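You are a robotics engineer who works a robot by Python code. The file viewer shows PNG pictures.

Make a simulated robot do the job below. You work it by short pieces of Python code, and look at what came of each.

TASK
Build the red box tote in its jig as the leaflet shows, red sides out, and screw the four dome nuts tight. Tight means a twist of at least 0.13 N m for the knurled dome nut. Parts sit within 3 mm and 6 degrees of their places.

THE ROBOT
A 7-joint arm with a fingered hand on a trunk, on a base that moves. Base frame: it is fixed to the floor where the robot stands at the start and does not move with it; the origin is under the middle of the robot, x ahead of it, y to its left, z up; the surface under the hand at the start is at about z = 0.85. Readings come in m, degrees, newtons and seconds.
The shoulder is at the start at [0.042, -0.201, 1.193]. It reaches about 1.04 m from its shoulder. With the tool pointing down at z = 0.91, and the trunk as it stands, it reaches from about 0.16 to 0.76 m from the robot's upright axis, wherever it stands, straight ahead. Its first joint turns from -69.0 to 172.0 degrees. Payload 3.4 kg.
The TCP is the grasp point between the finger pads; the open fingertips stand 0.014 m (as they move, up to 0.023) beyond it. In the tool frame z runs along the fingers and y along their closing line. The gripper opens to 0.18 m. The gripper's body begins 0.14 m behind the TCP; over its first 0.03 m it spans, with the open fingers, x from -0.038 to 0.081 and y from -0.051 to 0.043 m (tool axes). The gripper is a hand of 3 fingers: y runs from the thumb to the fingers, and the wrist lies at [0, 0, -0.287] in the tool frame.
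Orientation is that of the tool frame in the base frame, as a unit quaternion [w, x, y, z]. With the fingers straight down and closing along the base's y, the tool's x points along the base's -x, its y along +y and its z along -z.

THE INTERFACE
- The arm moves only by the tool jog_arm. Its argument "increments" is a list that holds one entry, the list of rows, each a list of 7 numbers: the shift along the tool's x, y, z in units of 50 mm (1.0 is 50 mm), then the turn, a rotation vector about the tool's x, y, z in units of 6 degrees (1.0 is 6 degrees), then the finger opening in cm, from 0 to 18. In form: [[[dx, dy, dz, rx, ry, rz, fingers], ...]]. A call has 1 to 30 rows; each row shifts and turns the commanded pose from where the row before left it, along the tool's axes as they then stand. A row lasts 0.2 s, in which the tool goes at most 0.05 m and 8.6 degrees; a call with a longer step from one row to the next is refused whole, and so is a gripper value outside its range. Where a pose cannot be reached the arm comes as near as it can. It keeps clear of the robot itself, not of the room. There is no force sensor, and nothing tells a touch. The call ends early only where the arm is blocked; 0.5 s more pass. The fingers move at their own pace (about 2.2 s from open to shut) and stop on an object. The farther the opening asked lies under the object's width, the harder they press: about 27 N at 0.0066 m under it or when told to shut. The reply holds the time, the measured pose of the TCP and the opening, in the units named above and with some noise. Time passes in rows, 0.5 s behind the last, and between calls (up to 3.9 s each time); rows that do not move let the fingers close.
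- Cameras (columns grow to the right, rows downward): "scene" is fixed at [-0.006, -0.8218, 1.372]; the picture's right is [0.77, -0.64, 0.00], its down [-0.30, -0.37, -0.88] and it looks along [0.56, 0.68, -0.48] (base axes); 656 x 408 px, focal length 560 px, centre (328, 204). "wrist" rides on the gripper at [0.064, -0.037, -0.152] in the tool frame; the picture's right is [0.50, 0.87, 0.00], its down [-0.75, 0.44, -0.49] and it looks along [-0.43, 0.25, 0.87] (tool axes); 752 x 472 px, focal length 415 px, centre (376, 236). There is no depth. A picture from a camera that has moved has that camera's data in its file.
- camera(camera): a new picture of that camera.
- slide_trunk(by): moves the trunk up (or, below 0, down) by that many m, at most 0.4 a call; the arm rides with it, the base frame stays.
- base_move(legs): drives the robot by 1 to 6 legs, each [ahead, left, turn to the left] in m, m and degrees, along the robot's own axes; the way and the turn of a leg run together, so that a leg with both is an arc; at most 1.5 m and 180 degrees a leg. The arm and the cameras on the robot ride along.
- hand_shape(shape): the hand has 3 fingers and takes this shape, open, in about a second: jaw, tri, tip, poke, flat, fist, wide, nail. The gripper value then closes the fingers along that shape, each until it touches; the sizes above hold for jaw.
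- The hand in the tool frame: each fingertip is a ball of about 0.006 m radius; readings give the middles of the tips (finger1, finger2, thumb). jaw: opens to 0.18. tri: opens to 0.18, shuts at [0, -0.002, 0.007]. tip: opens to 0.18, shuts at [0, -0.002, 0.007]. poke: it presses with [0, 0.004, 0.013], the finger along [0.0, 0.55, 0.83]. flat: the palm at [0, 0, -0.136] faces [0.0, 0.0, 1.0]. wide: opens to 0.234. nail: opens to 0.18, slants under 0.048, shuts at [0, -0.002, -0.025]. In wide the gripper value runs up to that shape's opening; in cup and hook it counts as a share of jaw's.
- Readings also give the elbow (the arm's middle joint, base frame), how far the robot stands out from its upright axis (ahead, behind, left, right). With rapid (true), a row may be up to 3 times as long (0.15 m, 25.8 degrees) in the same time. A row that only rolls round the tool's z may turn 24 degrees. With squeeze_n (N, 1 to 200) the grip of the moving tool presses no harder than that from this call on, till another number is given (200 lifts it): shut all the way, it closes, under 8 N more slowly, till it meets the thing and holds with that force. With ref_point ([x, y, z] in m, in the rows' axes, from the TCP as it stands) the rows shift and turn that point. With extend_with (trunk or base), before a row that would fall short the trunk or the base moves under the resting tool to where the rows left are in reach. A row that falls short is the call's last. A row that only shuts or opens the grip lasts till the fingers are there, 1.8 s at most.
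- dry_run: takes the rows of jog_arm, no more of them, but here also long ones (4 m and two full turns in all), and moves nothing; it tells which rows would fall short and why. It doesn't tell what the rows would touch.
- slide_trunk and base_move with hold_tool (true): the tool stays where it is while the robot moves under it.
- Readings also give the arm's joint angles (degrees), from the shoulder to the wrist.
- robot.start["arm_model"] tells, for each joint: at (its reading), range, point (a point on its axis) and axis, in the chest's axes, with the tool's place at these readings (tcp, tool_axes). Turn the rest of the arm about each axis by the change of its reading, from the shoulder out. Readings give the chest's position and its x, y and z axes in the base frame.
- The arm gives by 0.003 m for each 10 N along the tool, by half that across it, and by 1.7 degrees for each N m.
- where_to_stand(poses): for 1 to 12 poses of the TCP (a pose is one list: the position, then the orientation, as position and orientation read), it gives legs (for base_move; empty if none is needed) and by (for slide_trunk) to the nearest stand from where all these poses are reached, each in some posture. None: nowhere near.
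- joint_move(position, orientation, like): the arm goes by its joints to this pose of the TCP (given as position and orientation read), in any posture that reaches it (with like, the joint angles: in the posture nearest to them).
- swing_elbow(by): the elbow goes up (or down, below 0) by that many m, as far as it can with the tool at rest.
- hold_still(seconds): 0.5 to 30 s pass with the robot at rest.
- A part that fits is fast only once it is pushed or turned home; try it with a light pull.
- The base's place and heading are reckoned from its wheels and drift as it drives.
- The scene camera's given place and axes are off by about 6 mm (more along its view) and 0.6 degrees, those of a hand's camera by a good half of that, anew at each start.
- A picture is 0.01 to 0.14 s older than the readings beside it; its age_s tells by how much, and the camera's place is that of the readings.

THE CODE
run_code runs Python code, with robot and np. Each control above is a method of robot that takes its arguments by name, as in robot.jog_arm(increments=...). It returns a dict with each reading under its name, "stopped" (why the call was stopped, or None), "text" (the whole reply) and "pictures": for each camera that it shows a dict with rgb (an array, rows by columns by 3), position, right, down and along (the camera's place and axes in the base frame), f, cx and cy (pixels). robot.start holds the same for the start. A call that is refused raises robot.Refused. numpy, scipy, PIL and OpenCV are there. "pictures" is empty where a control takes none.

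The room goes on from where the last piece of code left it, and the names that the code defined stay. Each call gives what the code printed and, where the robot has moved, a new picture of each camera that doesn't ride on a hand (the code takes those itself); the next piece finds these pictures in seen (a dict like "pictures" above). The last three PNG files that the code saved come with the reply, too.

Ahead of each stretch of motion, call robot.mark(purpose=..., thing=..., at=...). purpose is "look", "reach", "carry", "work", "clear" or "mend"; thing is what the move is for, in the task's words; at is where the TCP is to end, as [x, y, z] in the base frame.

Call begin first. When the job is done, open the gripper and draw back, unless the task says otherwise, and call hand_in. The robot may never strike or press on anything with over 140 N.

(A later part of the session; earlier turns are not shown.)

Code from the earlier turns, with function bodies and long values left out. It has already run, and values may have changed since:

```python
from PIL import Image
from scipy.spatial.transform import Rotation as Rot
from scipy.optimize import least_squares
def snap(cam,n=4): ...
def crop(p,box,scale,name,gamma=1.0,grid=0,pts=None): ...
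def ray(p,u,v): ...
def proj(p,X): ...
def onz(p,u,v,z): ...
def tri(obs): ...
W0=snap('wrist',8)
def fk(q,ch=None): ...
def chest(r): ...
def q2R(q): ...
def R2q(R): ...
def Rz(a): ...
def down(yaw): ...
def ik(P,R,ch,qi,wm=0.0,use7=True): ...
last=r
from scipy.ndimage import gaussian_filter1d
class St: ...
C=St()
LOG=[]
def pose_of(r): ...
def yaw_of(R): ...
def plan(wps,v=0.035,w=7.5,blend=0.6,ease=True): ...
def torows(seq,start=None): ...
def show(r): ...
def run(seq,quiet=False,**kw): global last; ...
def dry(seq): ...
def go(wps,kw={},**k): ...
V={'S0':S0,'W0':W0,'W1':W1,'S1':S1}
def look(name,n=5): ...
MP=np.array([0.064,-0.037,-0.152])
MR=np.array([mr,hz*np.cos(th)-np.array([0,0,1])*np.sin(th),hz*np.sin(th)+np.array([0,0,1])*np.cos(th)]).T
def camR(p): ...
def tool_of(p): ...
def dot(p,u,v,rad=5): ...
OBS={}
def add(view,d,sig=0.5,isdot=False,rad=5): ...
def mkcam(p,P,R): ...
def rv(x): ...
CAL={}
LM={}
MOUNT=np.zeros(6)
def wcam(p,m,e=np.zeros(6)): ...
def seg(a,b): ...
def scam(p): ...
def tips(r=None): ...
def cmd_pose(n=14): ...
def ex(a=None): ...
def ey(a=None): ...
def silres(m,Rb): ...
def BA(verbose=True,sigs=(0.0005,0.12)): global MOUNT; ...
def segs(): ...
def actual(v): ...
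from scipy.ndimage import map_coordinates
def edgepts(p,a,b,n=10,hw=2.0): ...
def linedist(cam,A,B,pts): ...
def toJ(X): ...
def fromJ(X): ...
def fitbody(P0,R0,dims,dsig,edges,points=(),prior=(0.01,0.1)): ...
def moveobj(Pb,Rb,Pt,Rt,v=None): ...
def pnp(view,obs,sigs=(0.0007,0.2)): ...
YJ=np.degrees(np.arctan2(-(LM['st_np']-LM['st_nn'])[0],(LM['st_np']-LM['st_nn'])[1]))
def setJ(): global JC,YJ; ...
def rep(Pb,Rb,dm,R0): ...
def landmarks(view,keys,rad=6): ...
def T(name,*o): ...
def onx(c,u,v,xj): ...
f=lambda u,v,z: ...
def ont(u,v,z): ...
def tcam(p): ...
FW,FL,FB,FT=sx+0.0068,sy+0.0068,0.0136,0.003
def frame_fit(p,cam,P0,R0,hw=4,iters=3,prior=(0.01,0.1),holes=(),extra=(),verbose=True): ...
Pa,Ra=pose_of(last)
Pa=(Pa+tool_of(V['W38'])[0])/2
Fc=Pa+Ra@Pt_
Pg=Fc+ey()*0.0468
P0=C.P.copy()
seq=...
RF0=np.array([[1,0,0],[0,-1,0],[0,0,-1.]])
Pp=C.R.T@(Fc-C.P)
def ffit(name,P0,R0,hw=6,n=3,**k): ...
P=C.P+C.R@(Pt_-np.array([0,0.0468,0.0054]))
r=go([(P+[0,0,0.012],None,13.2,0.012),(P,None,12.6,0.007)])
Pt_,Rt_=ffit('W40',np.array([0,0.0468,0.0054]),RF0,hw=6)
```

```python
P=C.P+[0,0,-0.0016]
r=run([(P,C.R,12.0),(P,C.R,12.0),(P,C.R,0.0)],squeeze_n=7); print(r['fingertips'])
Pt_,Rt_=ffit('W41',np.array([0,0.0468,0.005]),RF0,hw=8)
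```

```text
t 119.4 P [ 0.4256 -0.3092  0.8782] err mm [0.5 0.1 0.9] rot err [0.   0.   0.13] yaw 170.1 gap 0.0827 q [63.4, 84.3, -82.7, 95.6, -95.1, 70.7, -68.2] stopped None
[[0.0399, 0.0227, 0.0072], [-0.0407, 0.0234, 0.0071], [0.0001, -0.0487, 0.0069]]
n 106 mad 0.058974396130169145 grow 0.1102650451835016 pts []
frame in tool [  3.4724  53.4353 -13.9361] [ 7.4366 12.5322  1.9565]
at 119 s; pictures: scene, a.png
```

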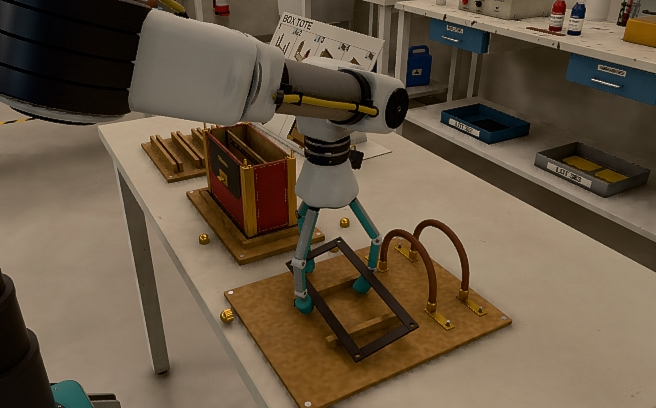

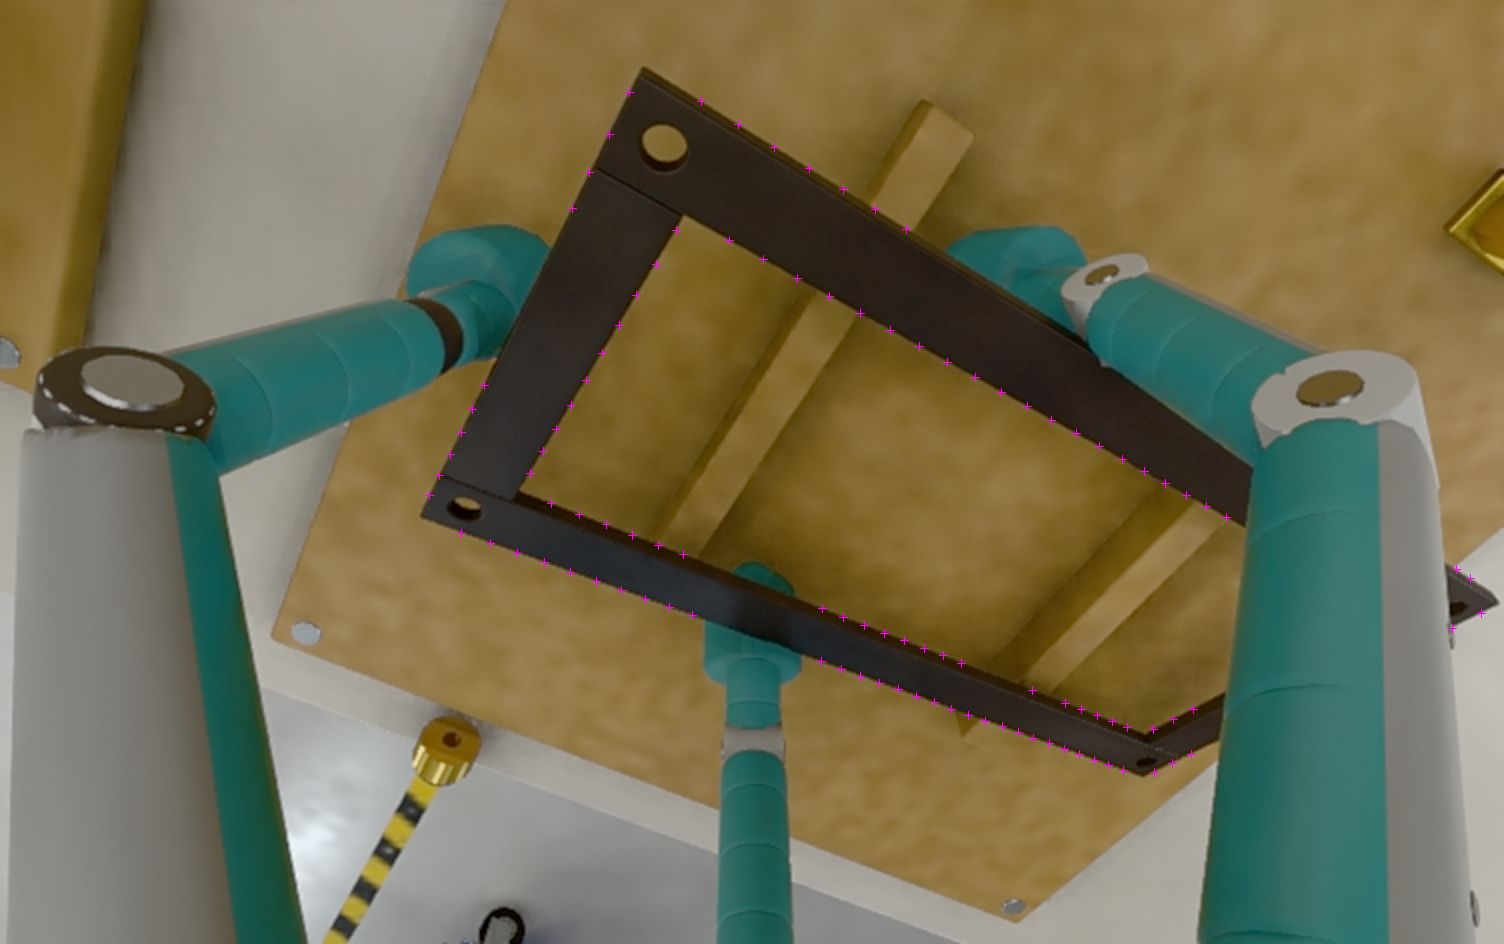

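```python
rows=[]
for vn in['W2','W3','W9','W15','W21','W27','W33','W34','W38','W39','W40']:
    W=V[vn];ct=tcam(W);img=W['rgb'];teal=(img[:,:,1]-img[:,:,0])
    for i,t in enumerate(np.array(W['read']['fingertips'])):
        inw=-np.r_[t[:2],0]/np.linalg.norm(t[:2]); c=proj(ct,t); d=proj(ct,t+inw*0.002)-c; a0=np.arctan2(d[1],d[0])
        for da in np.radians([-20,0,20]):
            dd=np.array([np.cos(a0+da),np.sin(a0+da)]);s=np.arange(6,26,0.1);Q=c+s[:,None]*dd
            pr=map_coordinates(teal,[Q[:,1]-.5,Q[:,0]-.5],order=1);g=-gaussian_filter1d(pr,8,order=1,mode='nearest');j=np.argmax(g)
            rows.append((vn,i,t,Q[j],da))
def res(x):
    cam=mkcam(W0,MP+MOUNT[:3]+x[:3],MR@rv(MOUNT[3:]));o=[]
    for vn,i,t,uv,da in rows:
        d=t-cam['position'];rr=ray(cam,*uv);o.append(np.linalg.norm(d-(d@rr)*rr)-x[3])
    return np.array(o)*1000
s=least_squares(lambda x:np.r_[res(x)/0.5/1.7,x[:2]/0.0004],[0,0,0,0.0063],x_scale=0.001,loss='soft_l1');print(s.x*1000,np.sqrt(np.diag(np.linalg.inv(s.jac.T@s.jac)))*1000)
rr=res(s.x).reshape(-1,3,3)
for k,vn in enumerate(['W2','W3','W9','W15','W21','W27','W33','W34','W38','W39','W40']): print(vn,V[vn]['read']['finger_gap'],np.round(rr[k],1).tolist())
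for i,(A,B) in enumerate([((FW,-1,-FT),(FW,1,-FT)),((-FW,-1,-FT),(-FW,1,-FT)),((-1,FL,-FT),(1,FL,-FT))]):
    a,b=Pt_+Rt_@A,Pt_+Rt_@B;t=np.array(last['fingertips'][i]);u=(b-a)/np.linalg.norm(b-a);print(i,(a+u*((t-a)@u)-t)*1000)
V['S41']=snap('scene',8); crop(V['S41'],(270,200,440,370),7,'c.png',0.7,10,proj(CAL['S0'],tips()))
a1=crop(V['W40'],(340,300,420,420),8,'a.png',0.6,10); a2=crop(V['W41'],(340,270,420,390),8,'a.png',0.6,10); Image.fromarray(np.hstack([a1,a2])).save('a.png')
```

```text
[ 0.4983 -0.5648 -2.4442  5.9152] [0.3775 0.2431 0.9041 0.1501]
W2 0.0993 [[-0.2, -0.2, -0.2], [-0.9, -0.8, -0.7], [0.1, -0.0, 0.1]]
W3 0.028 [[-0.6, -0.5, 0.1], [-0.4, -0.4, -0.9], [-0.1, -0.5, -0.6]]
W9 0.0251 [[-0.2, -0.1, 0.2], [-0.3, -0.4, -0.6], [-0.2, -0.5, -0.5]]
W15 0.0231 [[-0.4, -0.2, 0.1], [-0.5, -0.8, -1.0], [0.0, -0.1, -0.3]]
W21 0.021 [[-0.0, -0.3, -0.6], [-0.2, 0.1, 0.6], [0.4, 0.3, 0.2]]
W27 0.0219 [[0.8, 0.8, 0.9], [0.8, 1.0, 1.0], [-0.4, -0.5, -0.4]]
W33 0.0295 [[0.2, 0.2, 0.2], [0.2, 0.3, 0.4], [-0.2, -0.2, -0.1]]
W34 0.0279 [[0.6, 0.5, 0.4], [-0.0, 0.3, 0.4], [-0.3, -0.1, 0.2]]
W38 0.0278 [[-0.3, -0.1, 0.0], [-0.8, -0.5, 0.1], [0.4, 0.5, 0.6]]
W39 0.1283 [[0.7, 1.1, 1.4], [0.9, 1.0, 1.0], [1.5, 1.5, 1.5]]
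W40 0.1245 [[-0.8, -0.9, -0.8], [-0.0, -0.1, -0.1], [-0.0, 0.3, 0.6]]
0 [ 11.4688   4.5228 -32.2278]
1 [ -1.3414   1.4844 -11.3366]
2 [ -6.2805  -1.0208 -28.8435]
at 119 s; pictures: c.png, a.png
```

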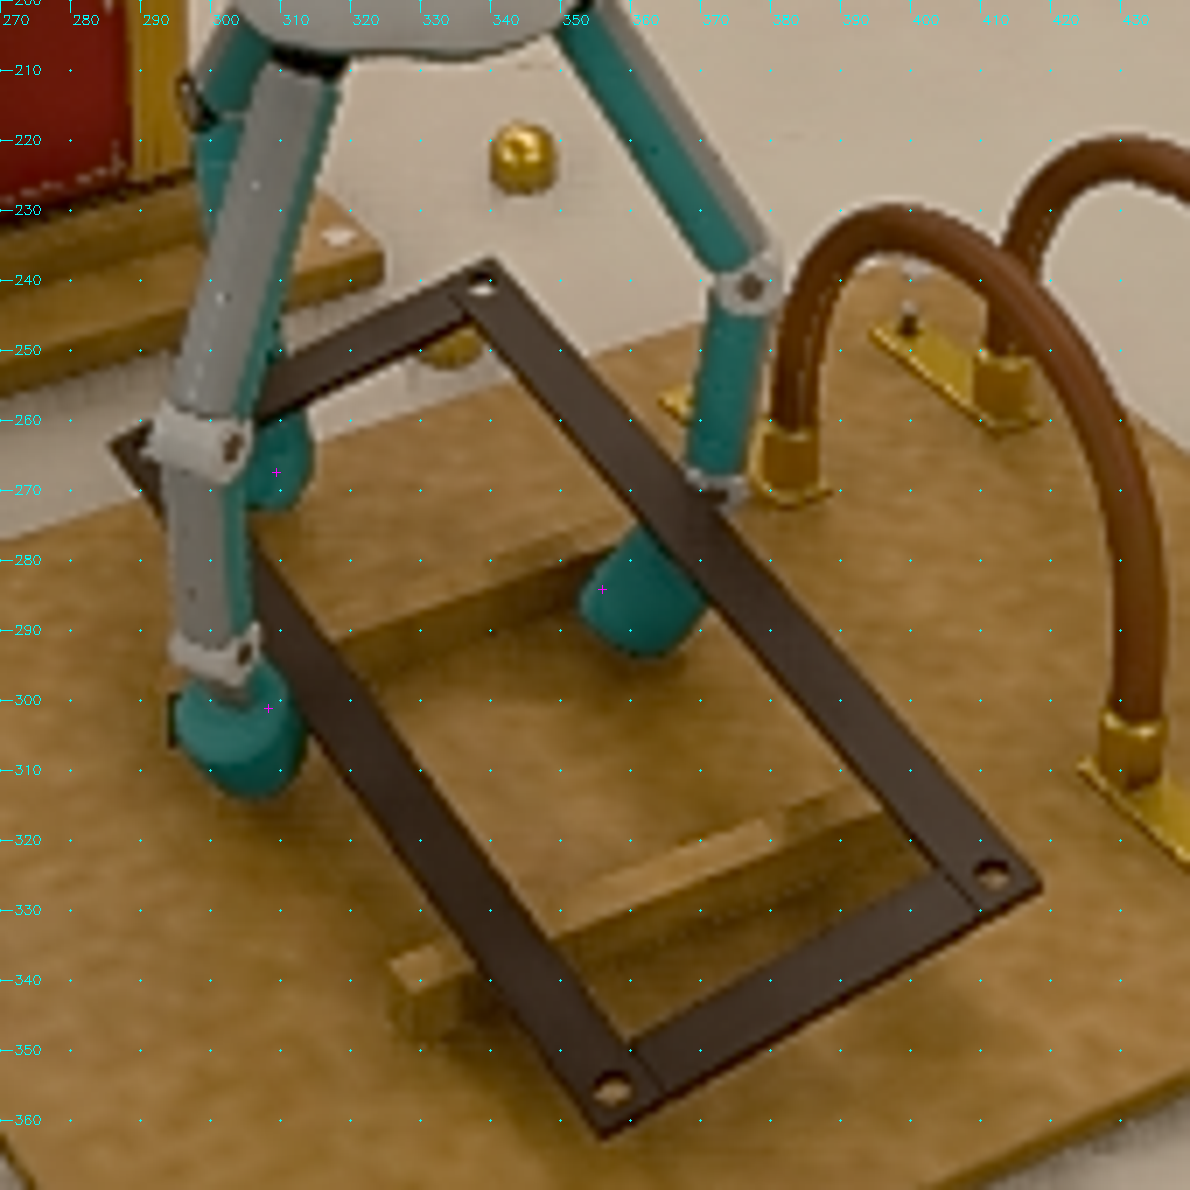

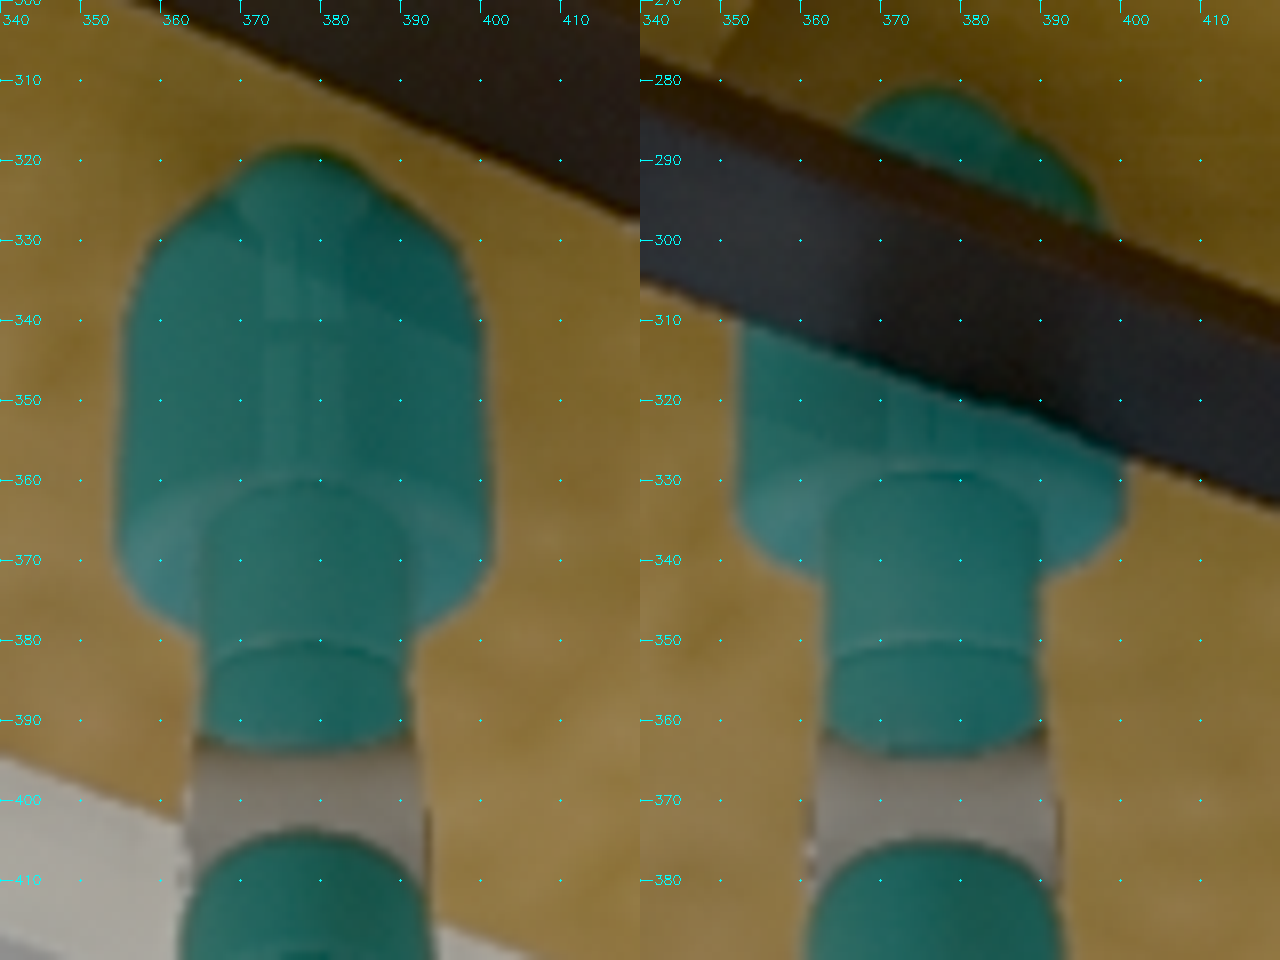

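```python
SILR=[(t,uv) for vn,i,t,uv,da in rows if abs(da)<1e-6]
ST=np.array([t for t,uv in SILR]); SU=np.array([uv for t,uv in SILR])
def silres(m,Rb):
    Rm=MR@rv(m[3:]); d=np.c_[(SU-[376,236])/414.6,np.ones(len(SU))]@Rm.T; d/=np.linalg.norm(d,axis=1)[:,None]
    q=ST-(MP+m[:3]); return (np.linalg.norm(q-(q*d).sum(1)[:,None]*d,axis=1)-Rb)/0.0006
OBS.pop(('W33','board_pn'),None)
add('W39',{k:dot(V['W39'],*uv,rad=9) for k,uv in dict(board_np=(169.5,290.5),board_nn=(493,422.5),jig_nn=(38.5,158.5)).items() if k!='jig_nn'},0.4)
BA(verbose=False,sigs=(0.0008,0.15)); setJ()
print({k:round(LM[k][2],4) for k in('jig_nn','board_nn','fh_nn','st_nn')})
sx=np.linalg.norm(LM['st_nn']-LM['st_pn'])/2; sy=np.linalg.norm(LM['st_nn']-LM['st_np'])/2; print(sx,sy)
robot.mark(purpose='mend',thing='top frame',at=[float(x) for x in C.P])
r=run([(C.P,C.R,g) for g in(8.8,9.3,9.8,10.3,10.8,11.3,11.8,12.4)]); print(r['fingertips'])
Pt_,Rt_=ffit('W42',np.array([0,0.0468,0.003]),RF0,hw=12,iters=4)
```

```text
cost 118.8 mount mm [ 2.1653 -1.2651 -2.2573] deg [ 0.0546 -0.2216  0.2233] sd [0.3297 0.2632 0.6276] [0.0607 0.0644 0.0797] Rb 0.006009472011285649 [-0.1 -1.3  0.4 -1.  -0.9 -0.8 -0.4 -0.9 -0.7 -0.6 -1.5 -0.1 -0.7  0.1  0.6  1.1  1.5 -0.7  0.3  0.4 -0.3  0.7  0.3 -0.1 -0.3 -0.9  1.   2.2  1.9
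  3.  -1.2 -0.   0.9]
[ 0.4726 -0.0352  1.0108] -10.08457702133728
{'jig_nn': np.float64(0.861), 'board_nn': np.float64(0.8593), 'fh_nn': np.float64(0.8739), 'st_nn': np.float64(1.0108)}
0.041101742552329935 0.09635170769825478
t 123.4 P [ 0.4256 -0.3092  0.8784] err mm [0.5 0.1 1.1] rot err [0.   0.   0.13] yaw 170.1 gap 0.1231 q [63.5, 84.3, -82.7, 95.6, -95.1, 70.8, -68.2] stopped None
[[0.0595, 0.034, 0.0068], [-0.059, 0.0336, 0.0068], [-0.0006, -0.0679, 0.0075]]
n 96 mad 0.07067705071717045 grow 0.08630116299291997 pts []
frame in tool [-0.3642 48.6668  2.3122] [0.1139 0.0921 1.4541]
at 123 s; pictures: scene, a.png
```

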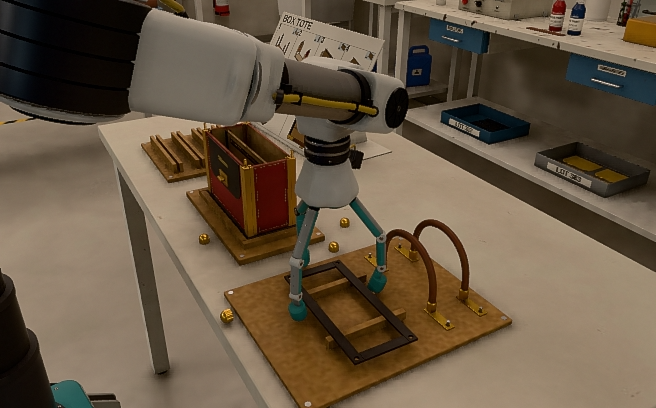

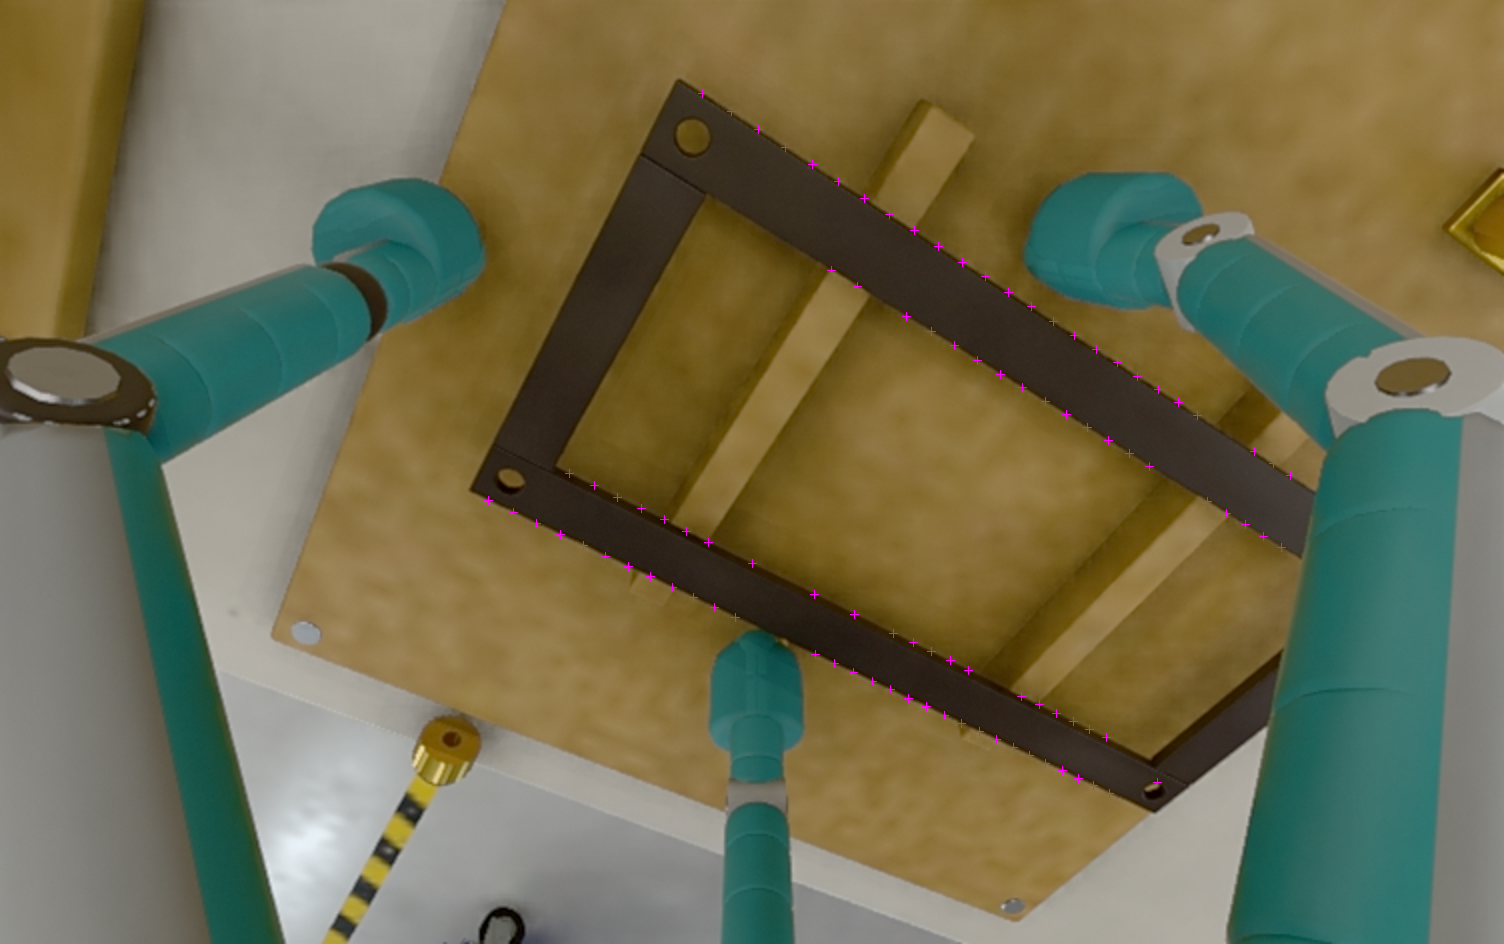

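```python
FW,FL=sx+0.0068,sy+0.0068
W=V['W42']
def from_holes(W,hs,P0,R0):
    P_,R_,d_=fitbody(P0,R0,(1,1,1),(1e-6,1e-6,1e-6),[],[(tcam(W),A,uv,s) for A,uv,s in hs],prior=(0.05,0.3)); return P_,R_
P_,R_=from_holes(W,[((sx,sy,0),(346,68),.5),((-sx,sy,0),(255,240.5),.5),((-sx,-sy,0),(576.5,395.5),.5)],Pt_,Rt_)
Pt_,Rt_,Us=frame_fit(W,tcam(W),P_,R_,hw=4); print(Pt_*1000,np.degrees(Rot.from_matrix(Rt_@RF0.T).as_rotvec()))
print(toJ(C.P)*1000,toJ(C.P+C.R@Pt_)*1000)
```

```text
res [] [[0.0, 0.0], [-0.1, -0.0], [0.0, -0.0]]
sd [0.9604 0.1488 5.9329] [0.2171 7.4974 0.1605] dims [1000. 1000. 1000.]
n 136 mad 0.05770111629247922 grow 0.10979906299988512 pts []
[-0.7025 57.9931  2.6158] [0.105  0.0252 1.4449]
[   1.1927 -278.1801  877.3369] [   0.5758 -336.1742  874.7212]
at 123 s; pictures: none, as the robot has not moved
```

```python
robot.mark(purpose='reach',thing='top frame',at=[0.4236,-0.3205,0.881])
Rn=C.R@rv([0,0,np.radians(1.44)])
P=C.P+C.R@Pt_-Rn@np.array([0,0.0468,0.0062])
r=go([(P,Rn,12.0,0.006)]); print(r['fingertips'])
Pt_,Rt_=ffit('W43',np.array([0,0.0468,0.006]),RF0,hw=6)
```

```text
t 124.6 P [ 0.4262 -0.3209  0.8809] err mm [ 2.6 -0.5 -0. ] rot err [-0.02 -0.23  0.08] yaw 168.6 gap 0.121 q [63.4, 85.2, -82.4, 95.0, -94.6, 70.6, -68.4] stopped None
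[[0.0575, 0.033, 0.0068], [-0.0581, 0.034, 0.0067], [-0.0004, -0.067, 0.0069]]
n 149 mad 0.059705984002005434 grow 0.10735465067854617 pts []
frame in tool [-0.368  47.2545  6.0973] [ 0.1195 -0.1689  0.1129]
at 125 s; pictures: scene, a.png
```

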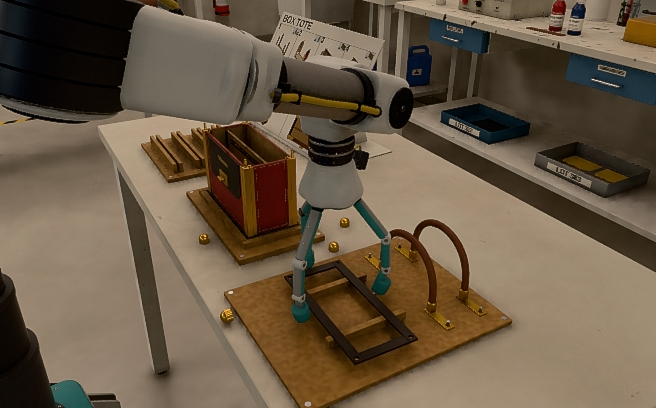

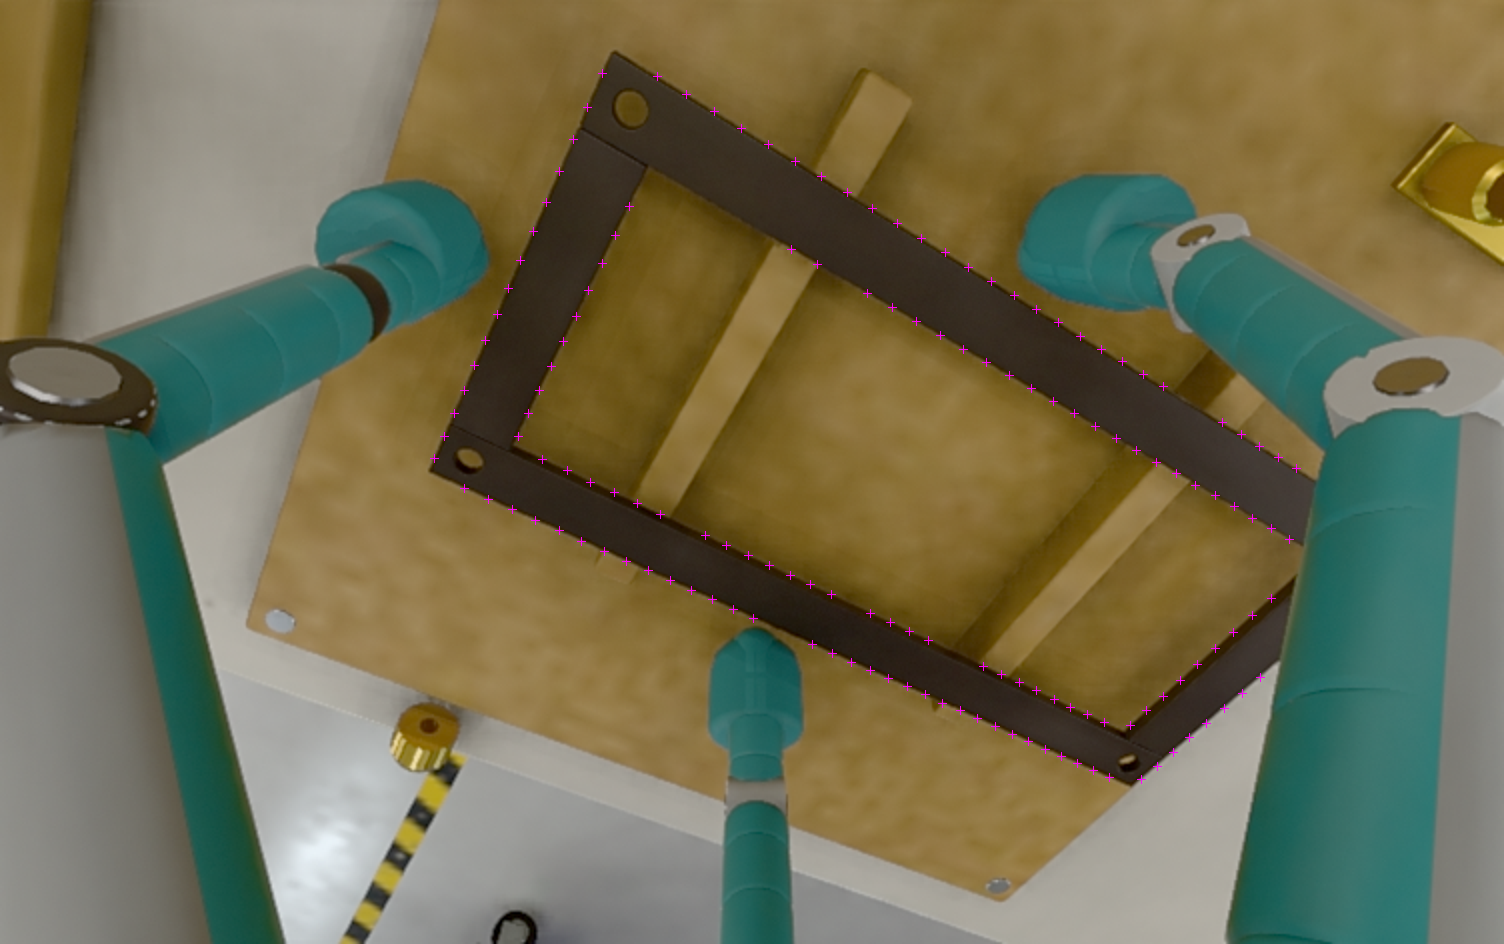

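```python
r=run([(C.P,C.R,11.5),(C.P,C.R,10.9)],squeeze_n=10); print(r['fingertips'])
Pt_,Rt_=ffit('W44',Pt_,RF0,hw=8)
```

```text
t 125.9 P [ 0.4259 -0.3212  0.8808] err mm [ 2.3 -0.8 -0.1] rot err [-0.14 -0.22  0.08] yaw 168.6 gap 0.1056 q [63.3, 85.2, -82.4, 95.0, -94.7, 70.6, -68.3] stopped None
[[0.0528, 0.0291, 0.0071], [-0.052, 0.0297, 0.0071], [-0.0003, -0.0591, 0.0072]]
n 133 mad 0.05349997634890794 grow 0.10737172480819467 pts []
frame in tool [-0.046  49.6565  5.9286] [ 0.2082 -0.2977 -0.0208]
at 126 s; pictures: scene, a.png
```

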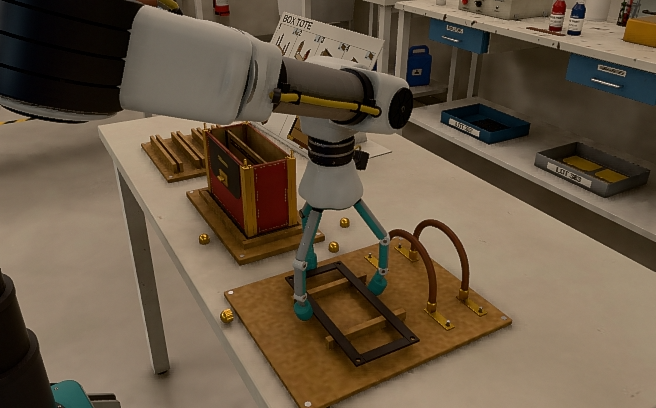

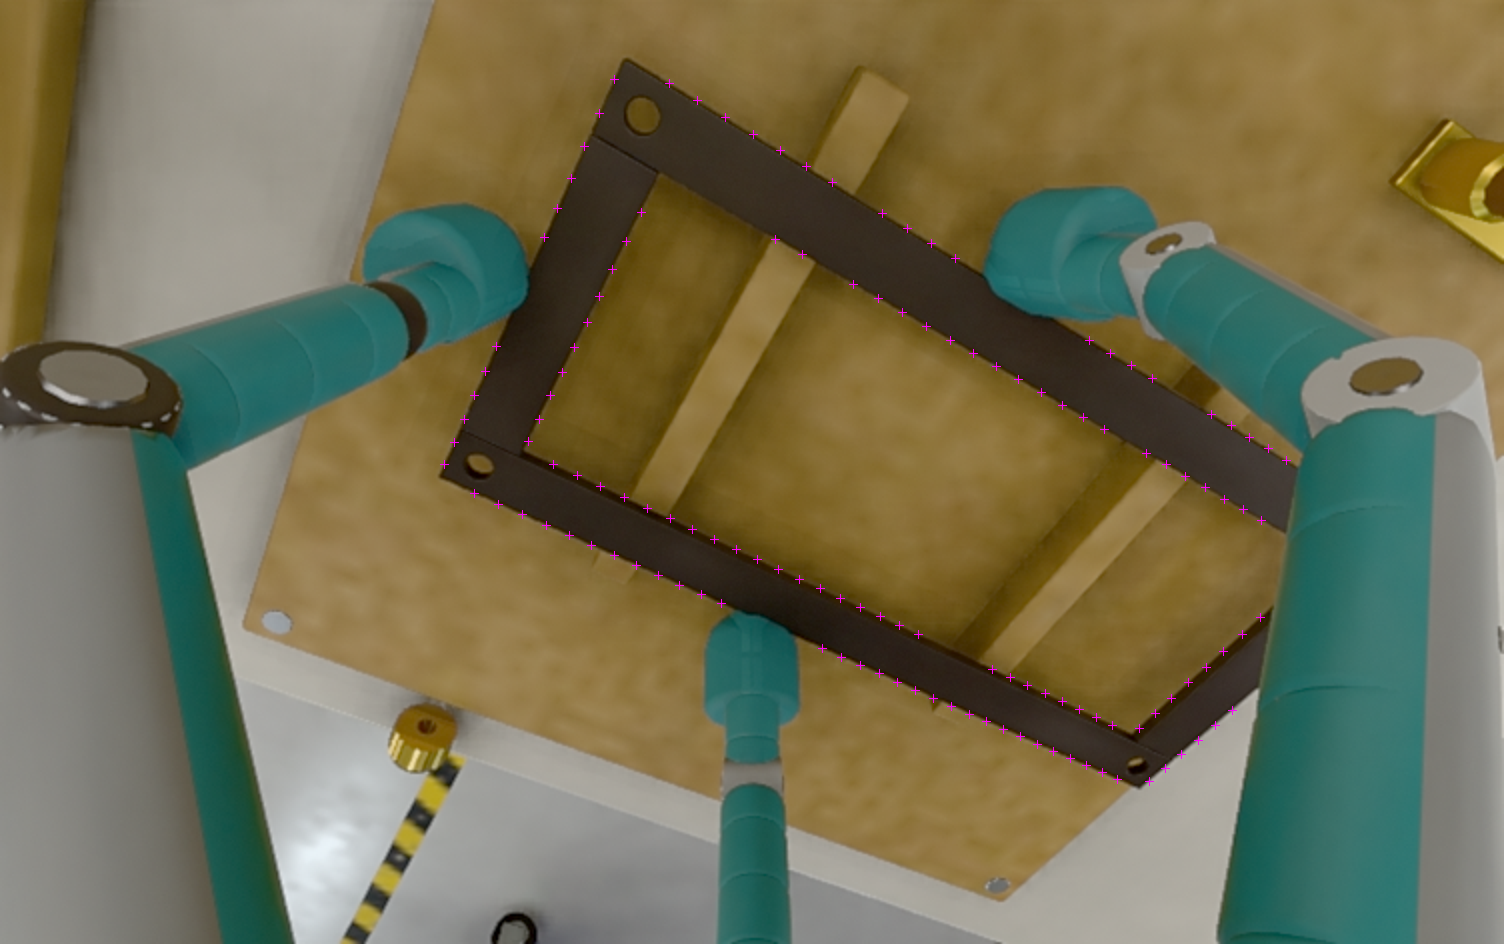

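```python
import inspect
Pt_,Rt_=ffit('W45',Pt_,Rt_,hw=4)
S=snap('scene',3); crop(S,(0,0,656,408),2,'b.png',0.8)
print(last['text'])
```

```text
n 134 mad 0.0554614356484528 grow 0.10658546757920309 pts []
frame in tool [-0.0464 49.6574  5.9262] [ 0.2087 -0.2959 -0.0198]
clock: 125.9
position: [0.4259, -0.3212, 0.8808]
orientation: [0.001, 0.995, -0.099, 0.002]
finger_gap: 0.1056
shape: jaw
fingertips: [[0.0528, 0.0291, 0.0071], [-0.052, 0.0297, 0.0071], [-0.0003, -0.0591, 0.0072]]
joint angles: [63.3, 85.2, -82.4, 95.0, -94.7, 70.6, -68.3]
elbow: [0.0983, -0.4078, 1.2931]
joints allow a turn about the tool's z of: [240.0, -100.0]
trunk travel left (down, up): [-0.424, 0.119]
robot x, y, heading: [0.0182, 0.1757, -0.1]
stands out: [0.5, 0.272, 0.264, 0.65]
chest position: [0.0245, 0.1677, 1.317]
chest axes: [[0.9999, -0.0027, -0.0106], [0.0028, 1.0, 0.0064], [0.0106, -0.0064, 0.9999]]
at 126 s; pictures: a.png, b.png
```

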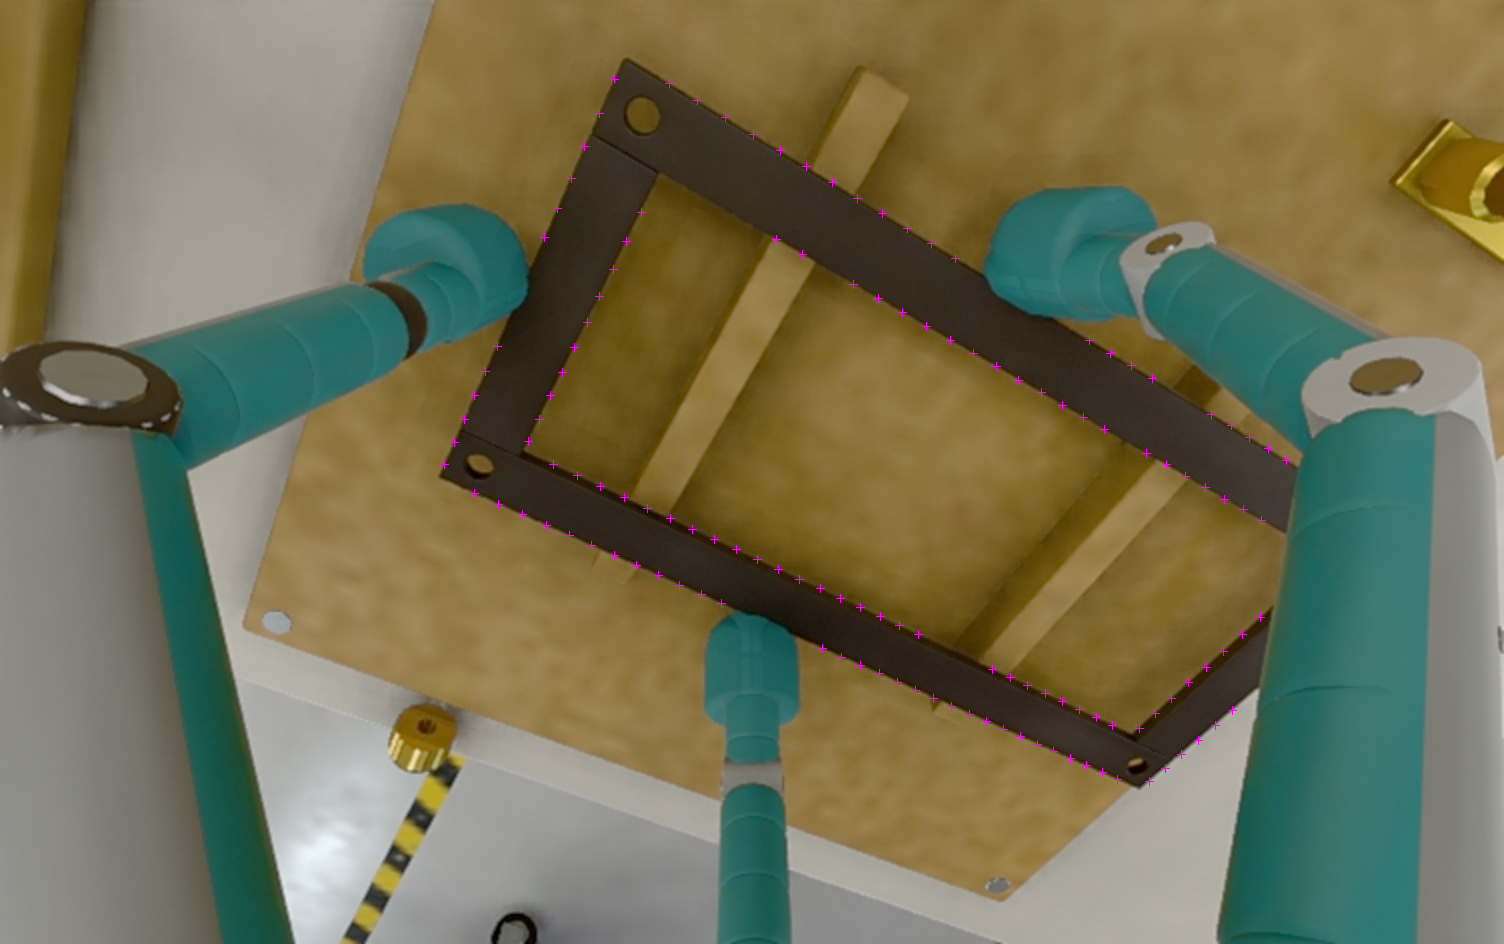

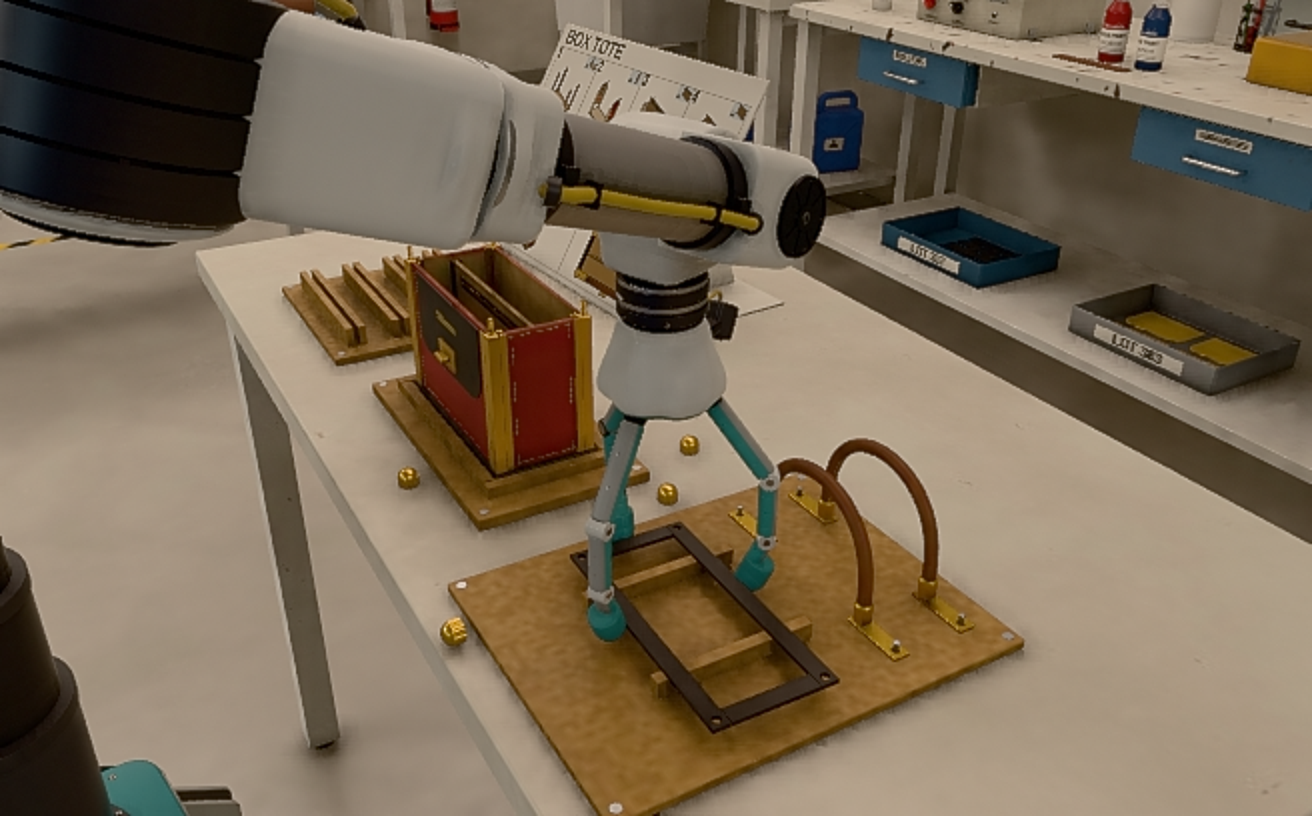

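```python
tgt=fromJ([0,0.0497,1.0]) if True else None
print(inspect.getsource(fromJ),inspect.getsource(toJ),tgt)
robot.mark(purpose='carry',thing='top frame',at=[float(tgt[0]),float(tgt[1]),1.005])
go([(C.P+[0,0,0.012],None,None,0.004)],blend=0.4)
Pt_,Rt_=ffit('W46',Pt_,Rt_,hw=8,iters=4)
```

```text
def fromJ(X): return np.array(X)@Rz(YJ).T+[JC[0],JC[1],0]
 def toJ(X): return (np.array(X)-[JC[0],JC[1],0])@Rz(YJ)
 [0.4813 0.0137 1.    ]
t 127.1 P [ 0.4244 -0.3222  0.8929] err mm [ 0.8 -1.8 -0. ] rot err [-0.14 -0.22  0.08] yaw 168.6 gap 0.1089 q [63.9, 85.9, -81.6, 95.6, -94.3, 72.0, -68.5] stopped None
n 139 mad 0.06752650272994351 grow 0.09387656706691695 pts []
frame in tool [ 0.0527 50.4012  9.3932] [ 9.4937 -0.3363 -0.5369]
at 127 s; pictures: scene, a.png
```

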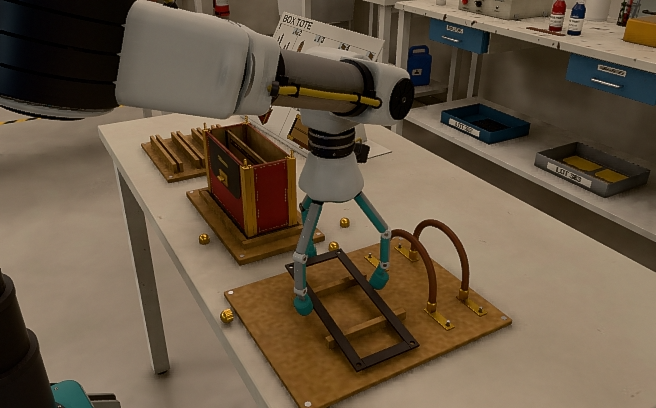

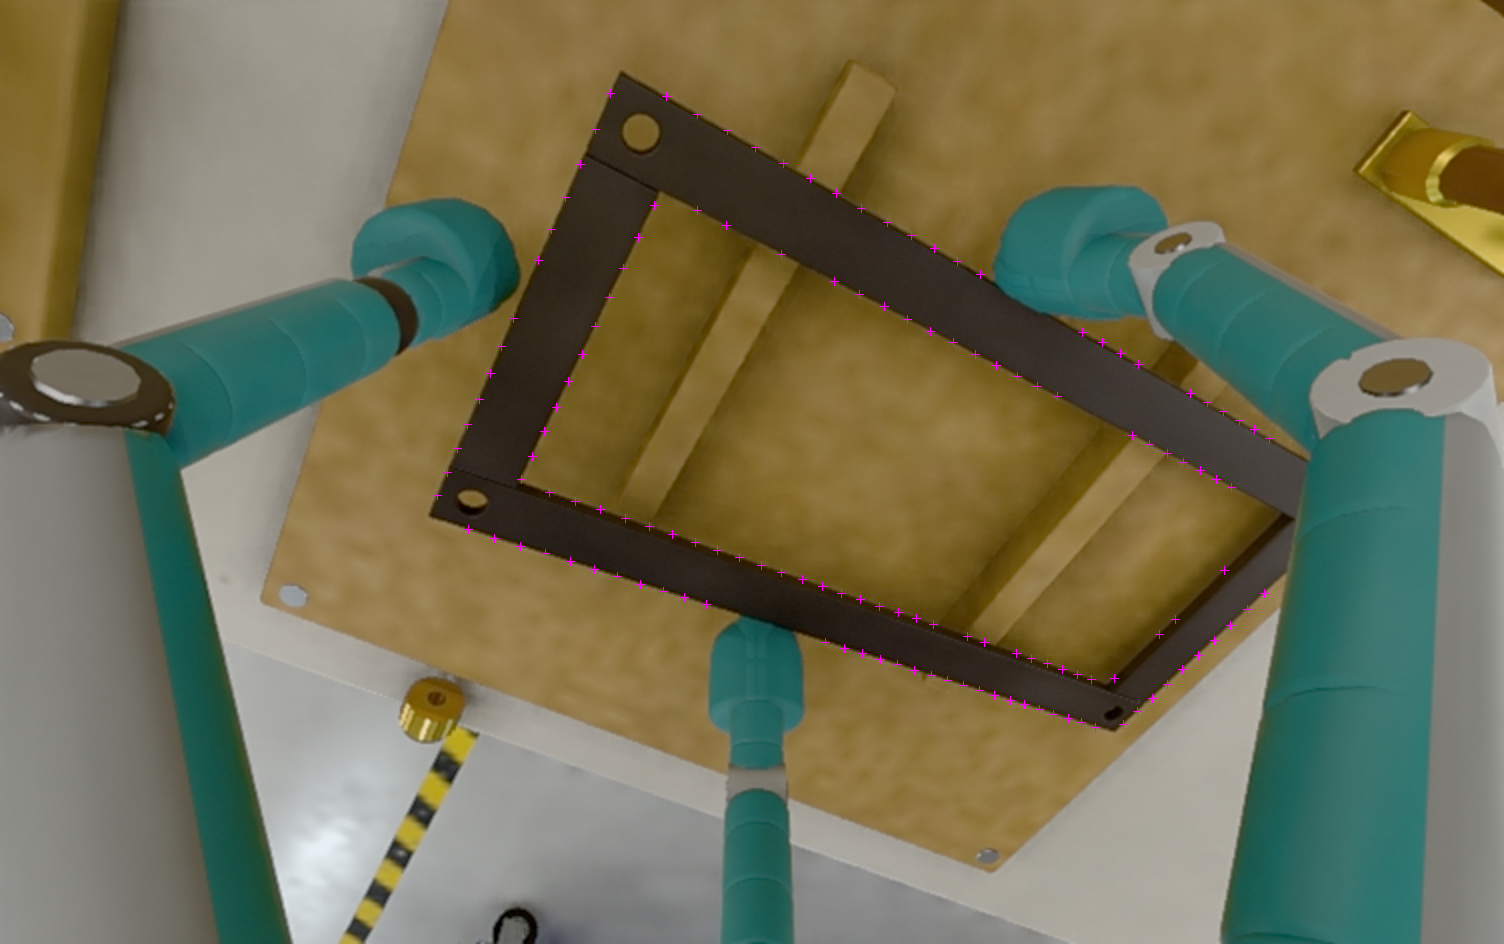

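```python
for L_ in LOG[-8:]:
    r=L_[3]; ft=np.array(r['fingertips'])*1000
    print(r.get('clock'),np.round(L_[0],4),L_[2],r['finger_gap'],ft.round(1).tolist(),np.hypot(ft[:,0],ft[:,1]).round(1))
crop(V['W46'],(150,70,330,200),6,'a.png',0.6); crop(V['W45'],(150,70,330,200),6,'b.png',0.6)
```

```text
113.0 [ 0.3812 -0.3498  0.8785] 3.0 0.0278 [[17.8, 10.7, 6.9], [-18.4, 9.0, 7.5], [0.0, -21.3, 8.4]] [20.8 20.5 21.3]
116.6 [ 0.4274 -0.3097  0.903 ] 13.2 0.1283 [[61.4, 36.5, 7.1], [-61.9, 35.6, 6.9], [0.0, -72.2, 6.6]] [71.4 71.4 72.2]
117.9 [ 0.4251 -0.3093  0.8789] 12.6 0.1245 [[59.8, 34.6, 7.5], [-61.1, 35.0, 6.8], [0.7, -70.5, 7.1]] [69.1 70.4 70.5]
119.4 [ 0.4251 -0.3093  0.8773] 0.0 0.0827 [[39.9, 22.7, 7.2], [-40.7, 23.4, 7.1], [0.1, -48.7, 6.9]] [45.9 46.9 48.7]
123.4 [ 0.4251 -0.3093  0.8773] 12.4 0.1231 [[59.5, 34.0, 6.8], [-59.0, 33.6, 6.8], [-0.6, -67.9, 7.5]] [68.5 67.9 67.9]
124.6 [ 0.4236 -0.3204  0.8809] 12.0 0.121 [[57.5, 33.0, 6.8], [-58.1, 34.0, 6.7], [-0.4, -67.0, 6.9]] [66.3 67.3 67. ]
125.9 [ 0.4236 -0.3204  0.8809] 10.9 0.1056 [[52.8, 29.1, 7.1], [-52.0, 29.7, 7.1], [-0.3, -59.1, 7.2]] [60.3 59.9 59.1]
127.1 [ 0.4236 -0.3204  0.8929] 10.9 0.1089 [[53.3, 30.2, 6.9], [-54.3, 30.8, 6.7], [0.0, -60.6, 6.4]] [61.3 62.4 60.6]
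at 127 s; pictures: a.png, b.png
```

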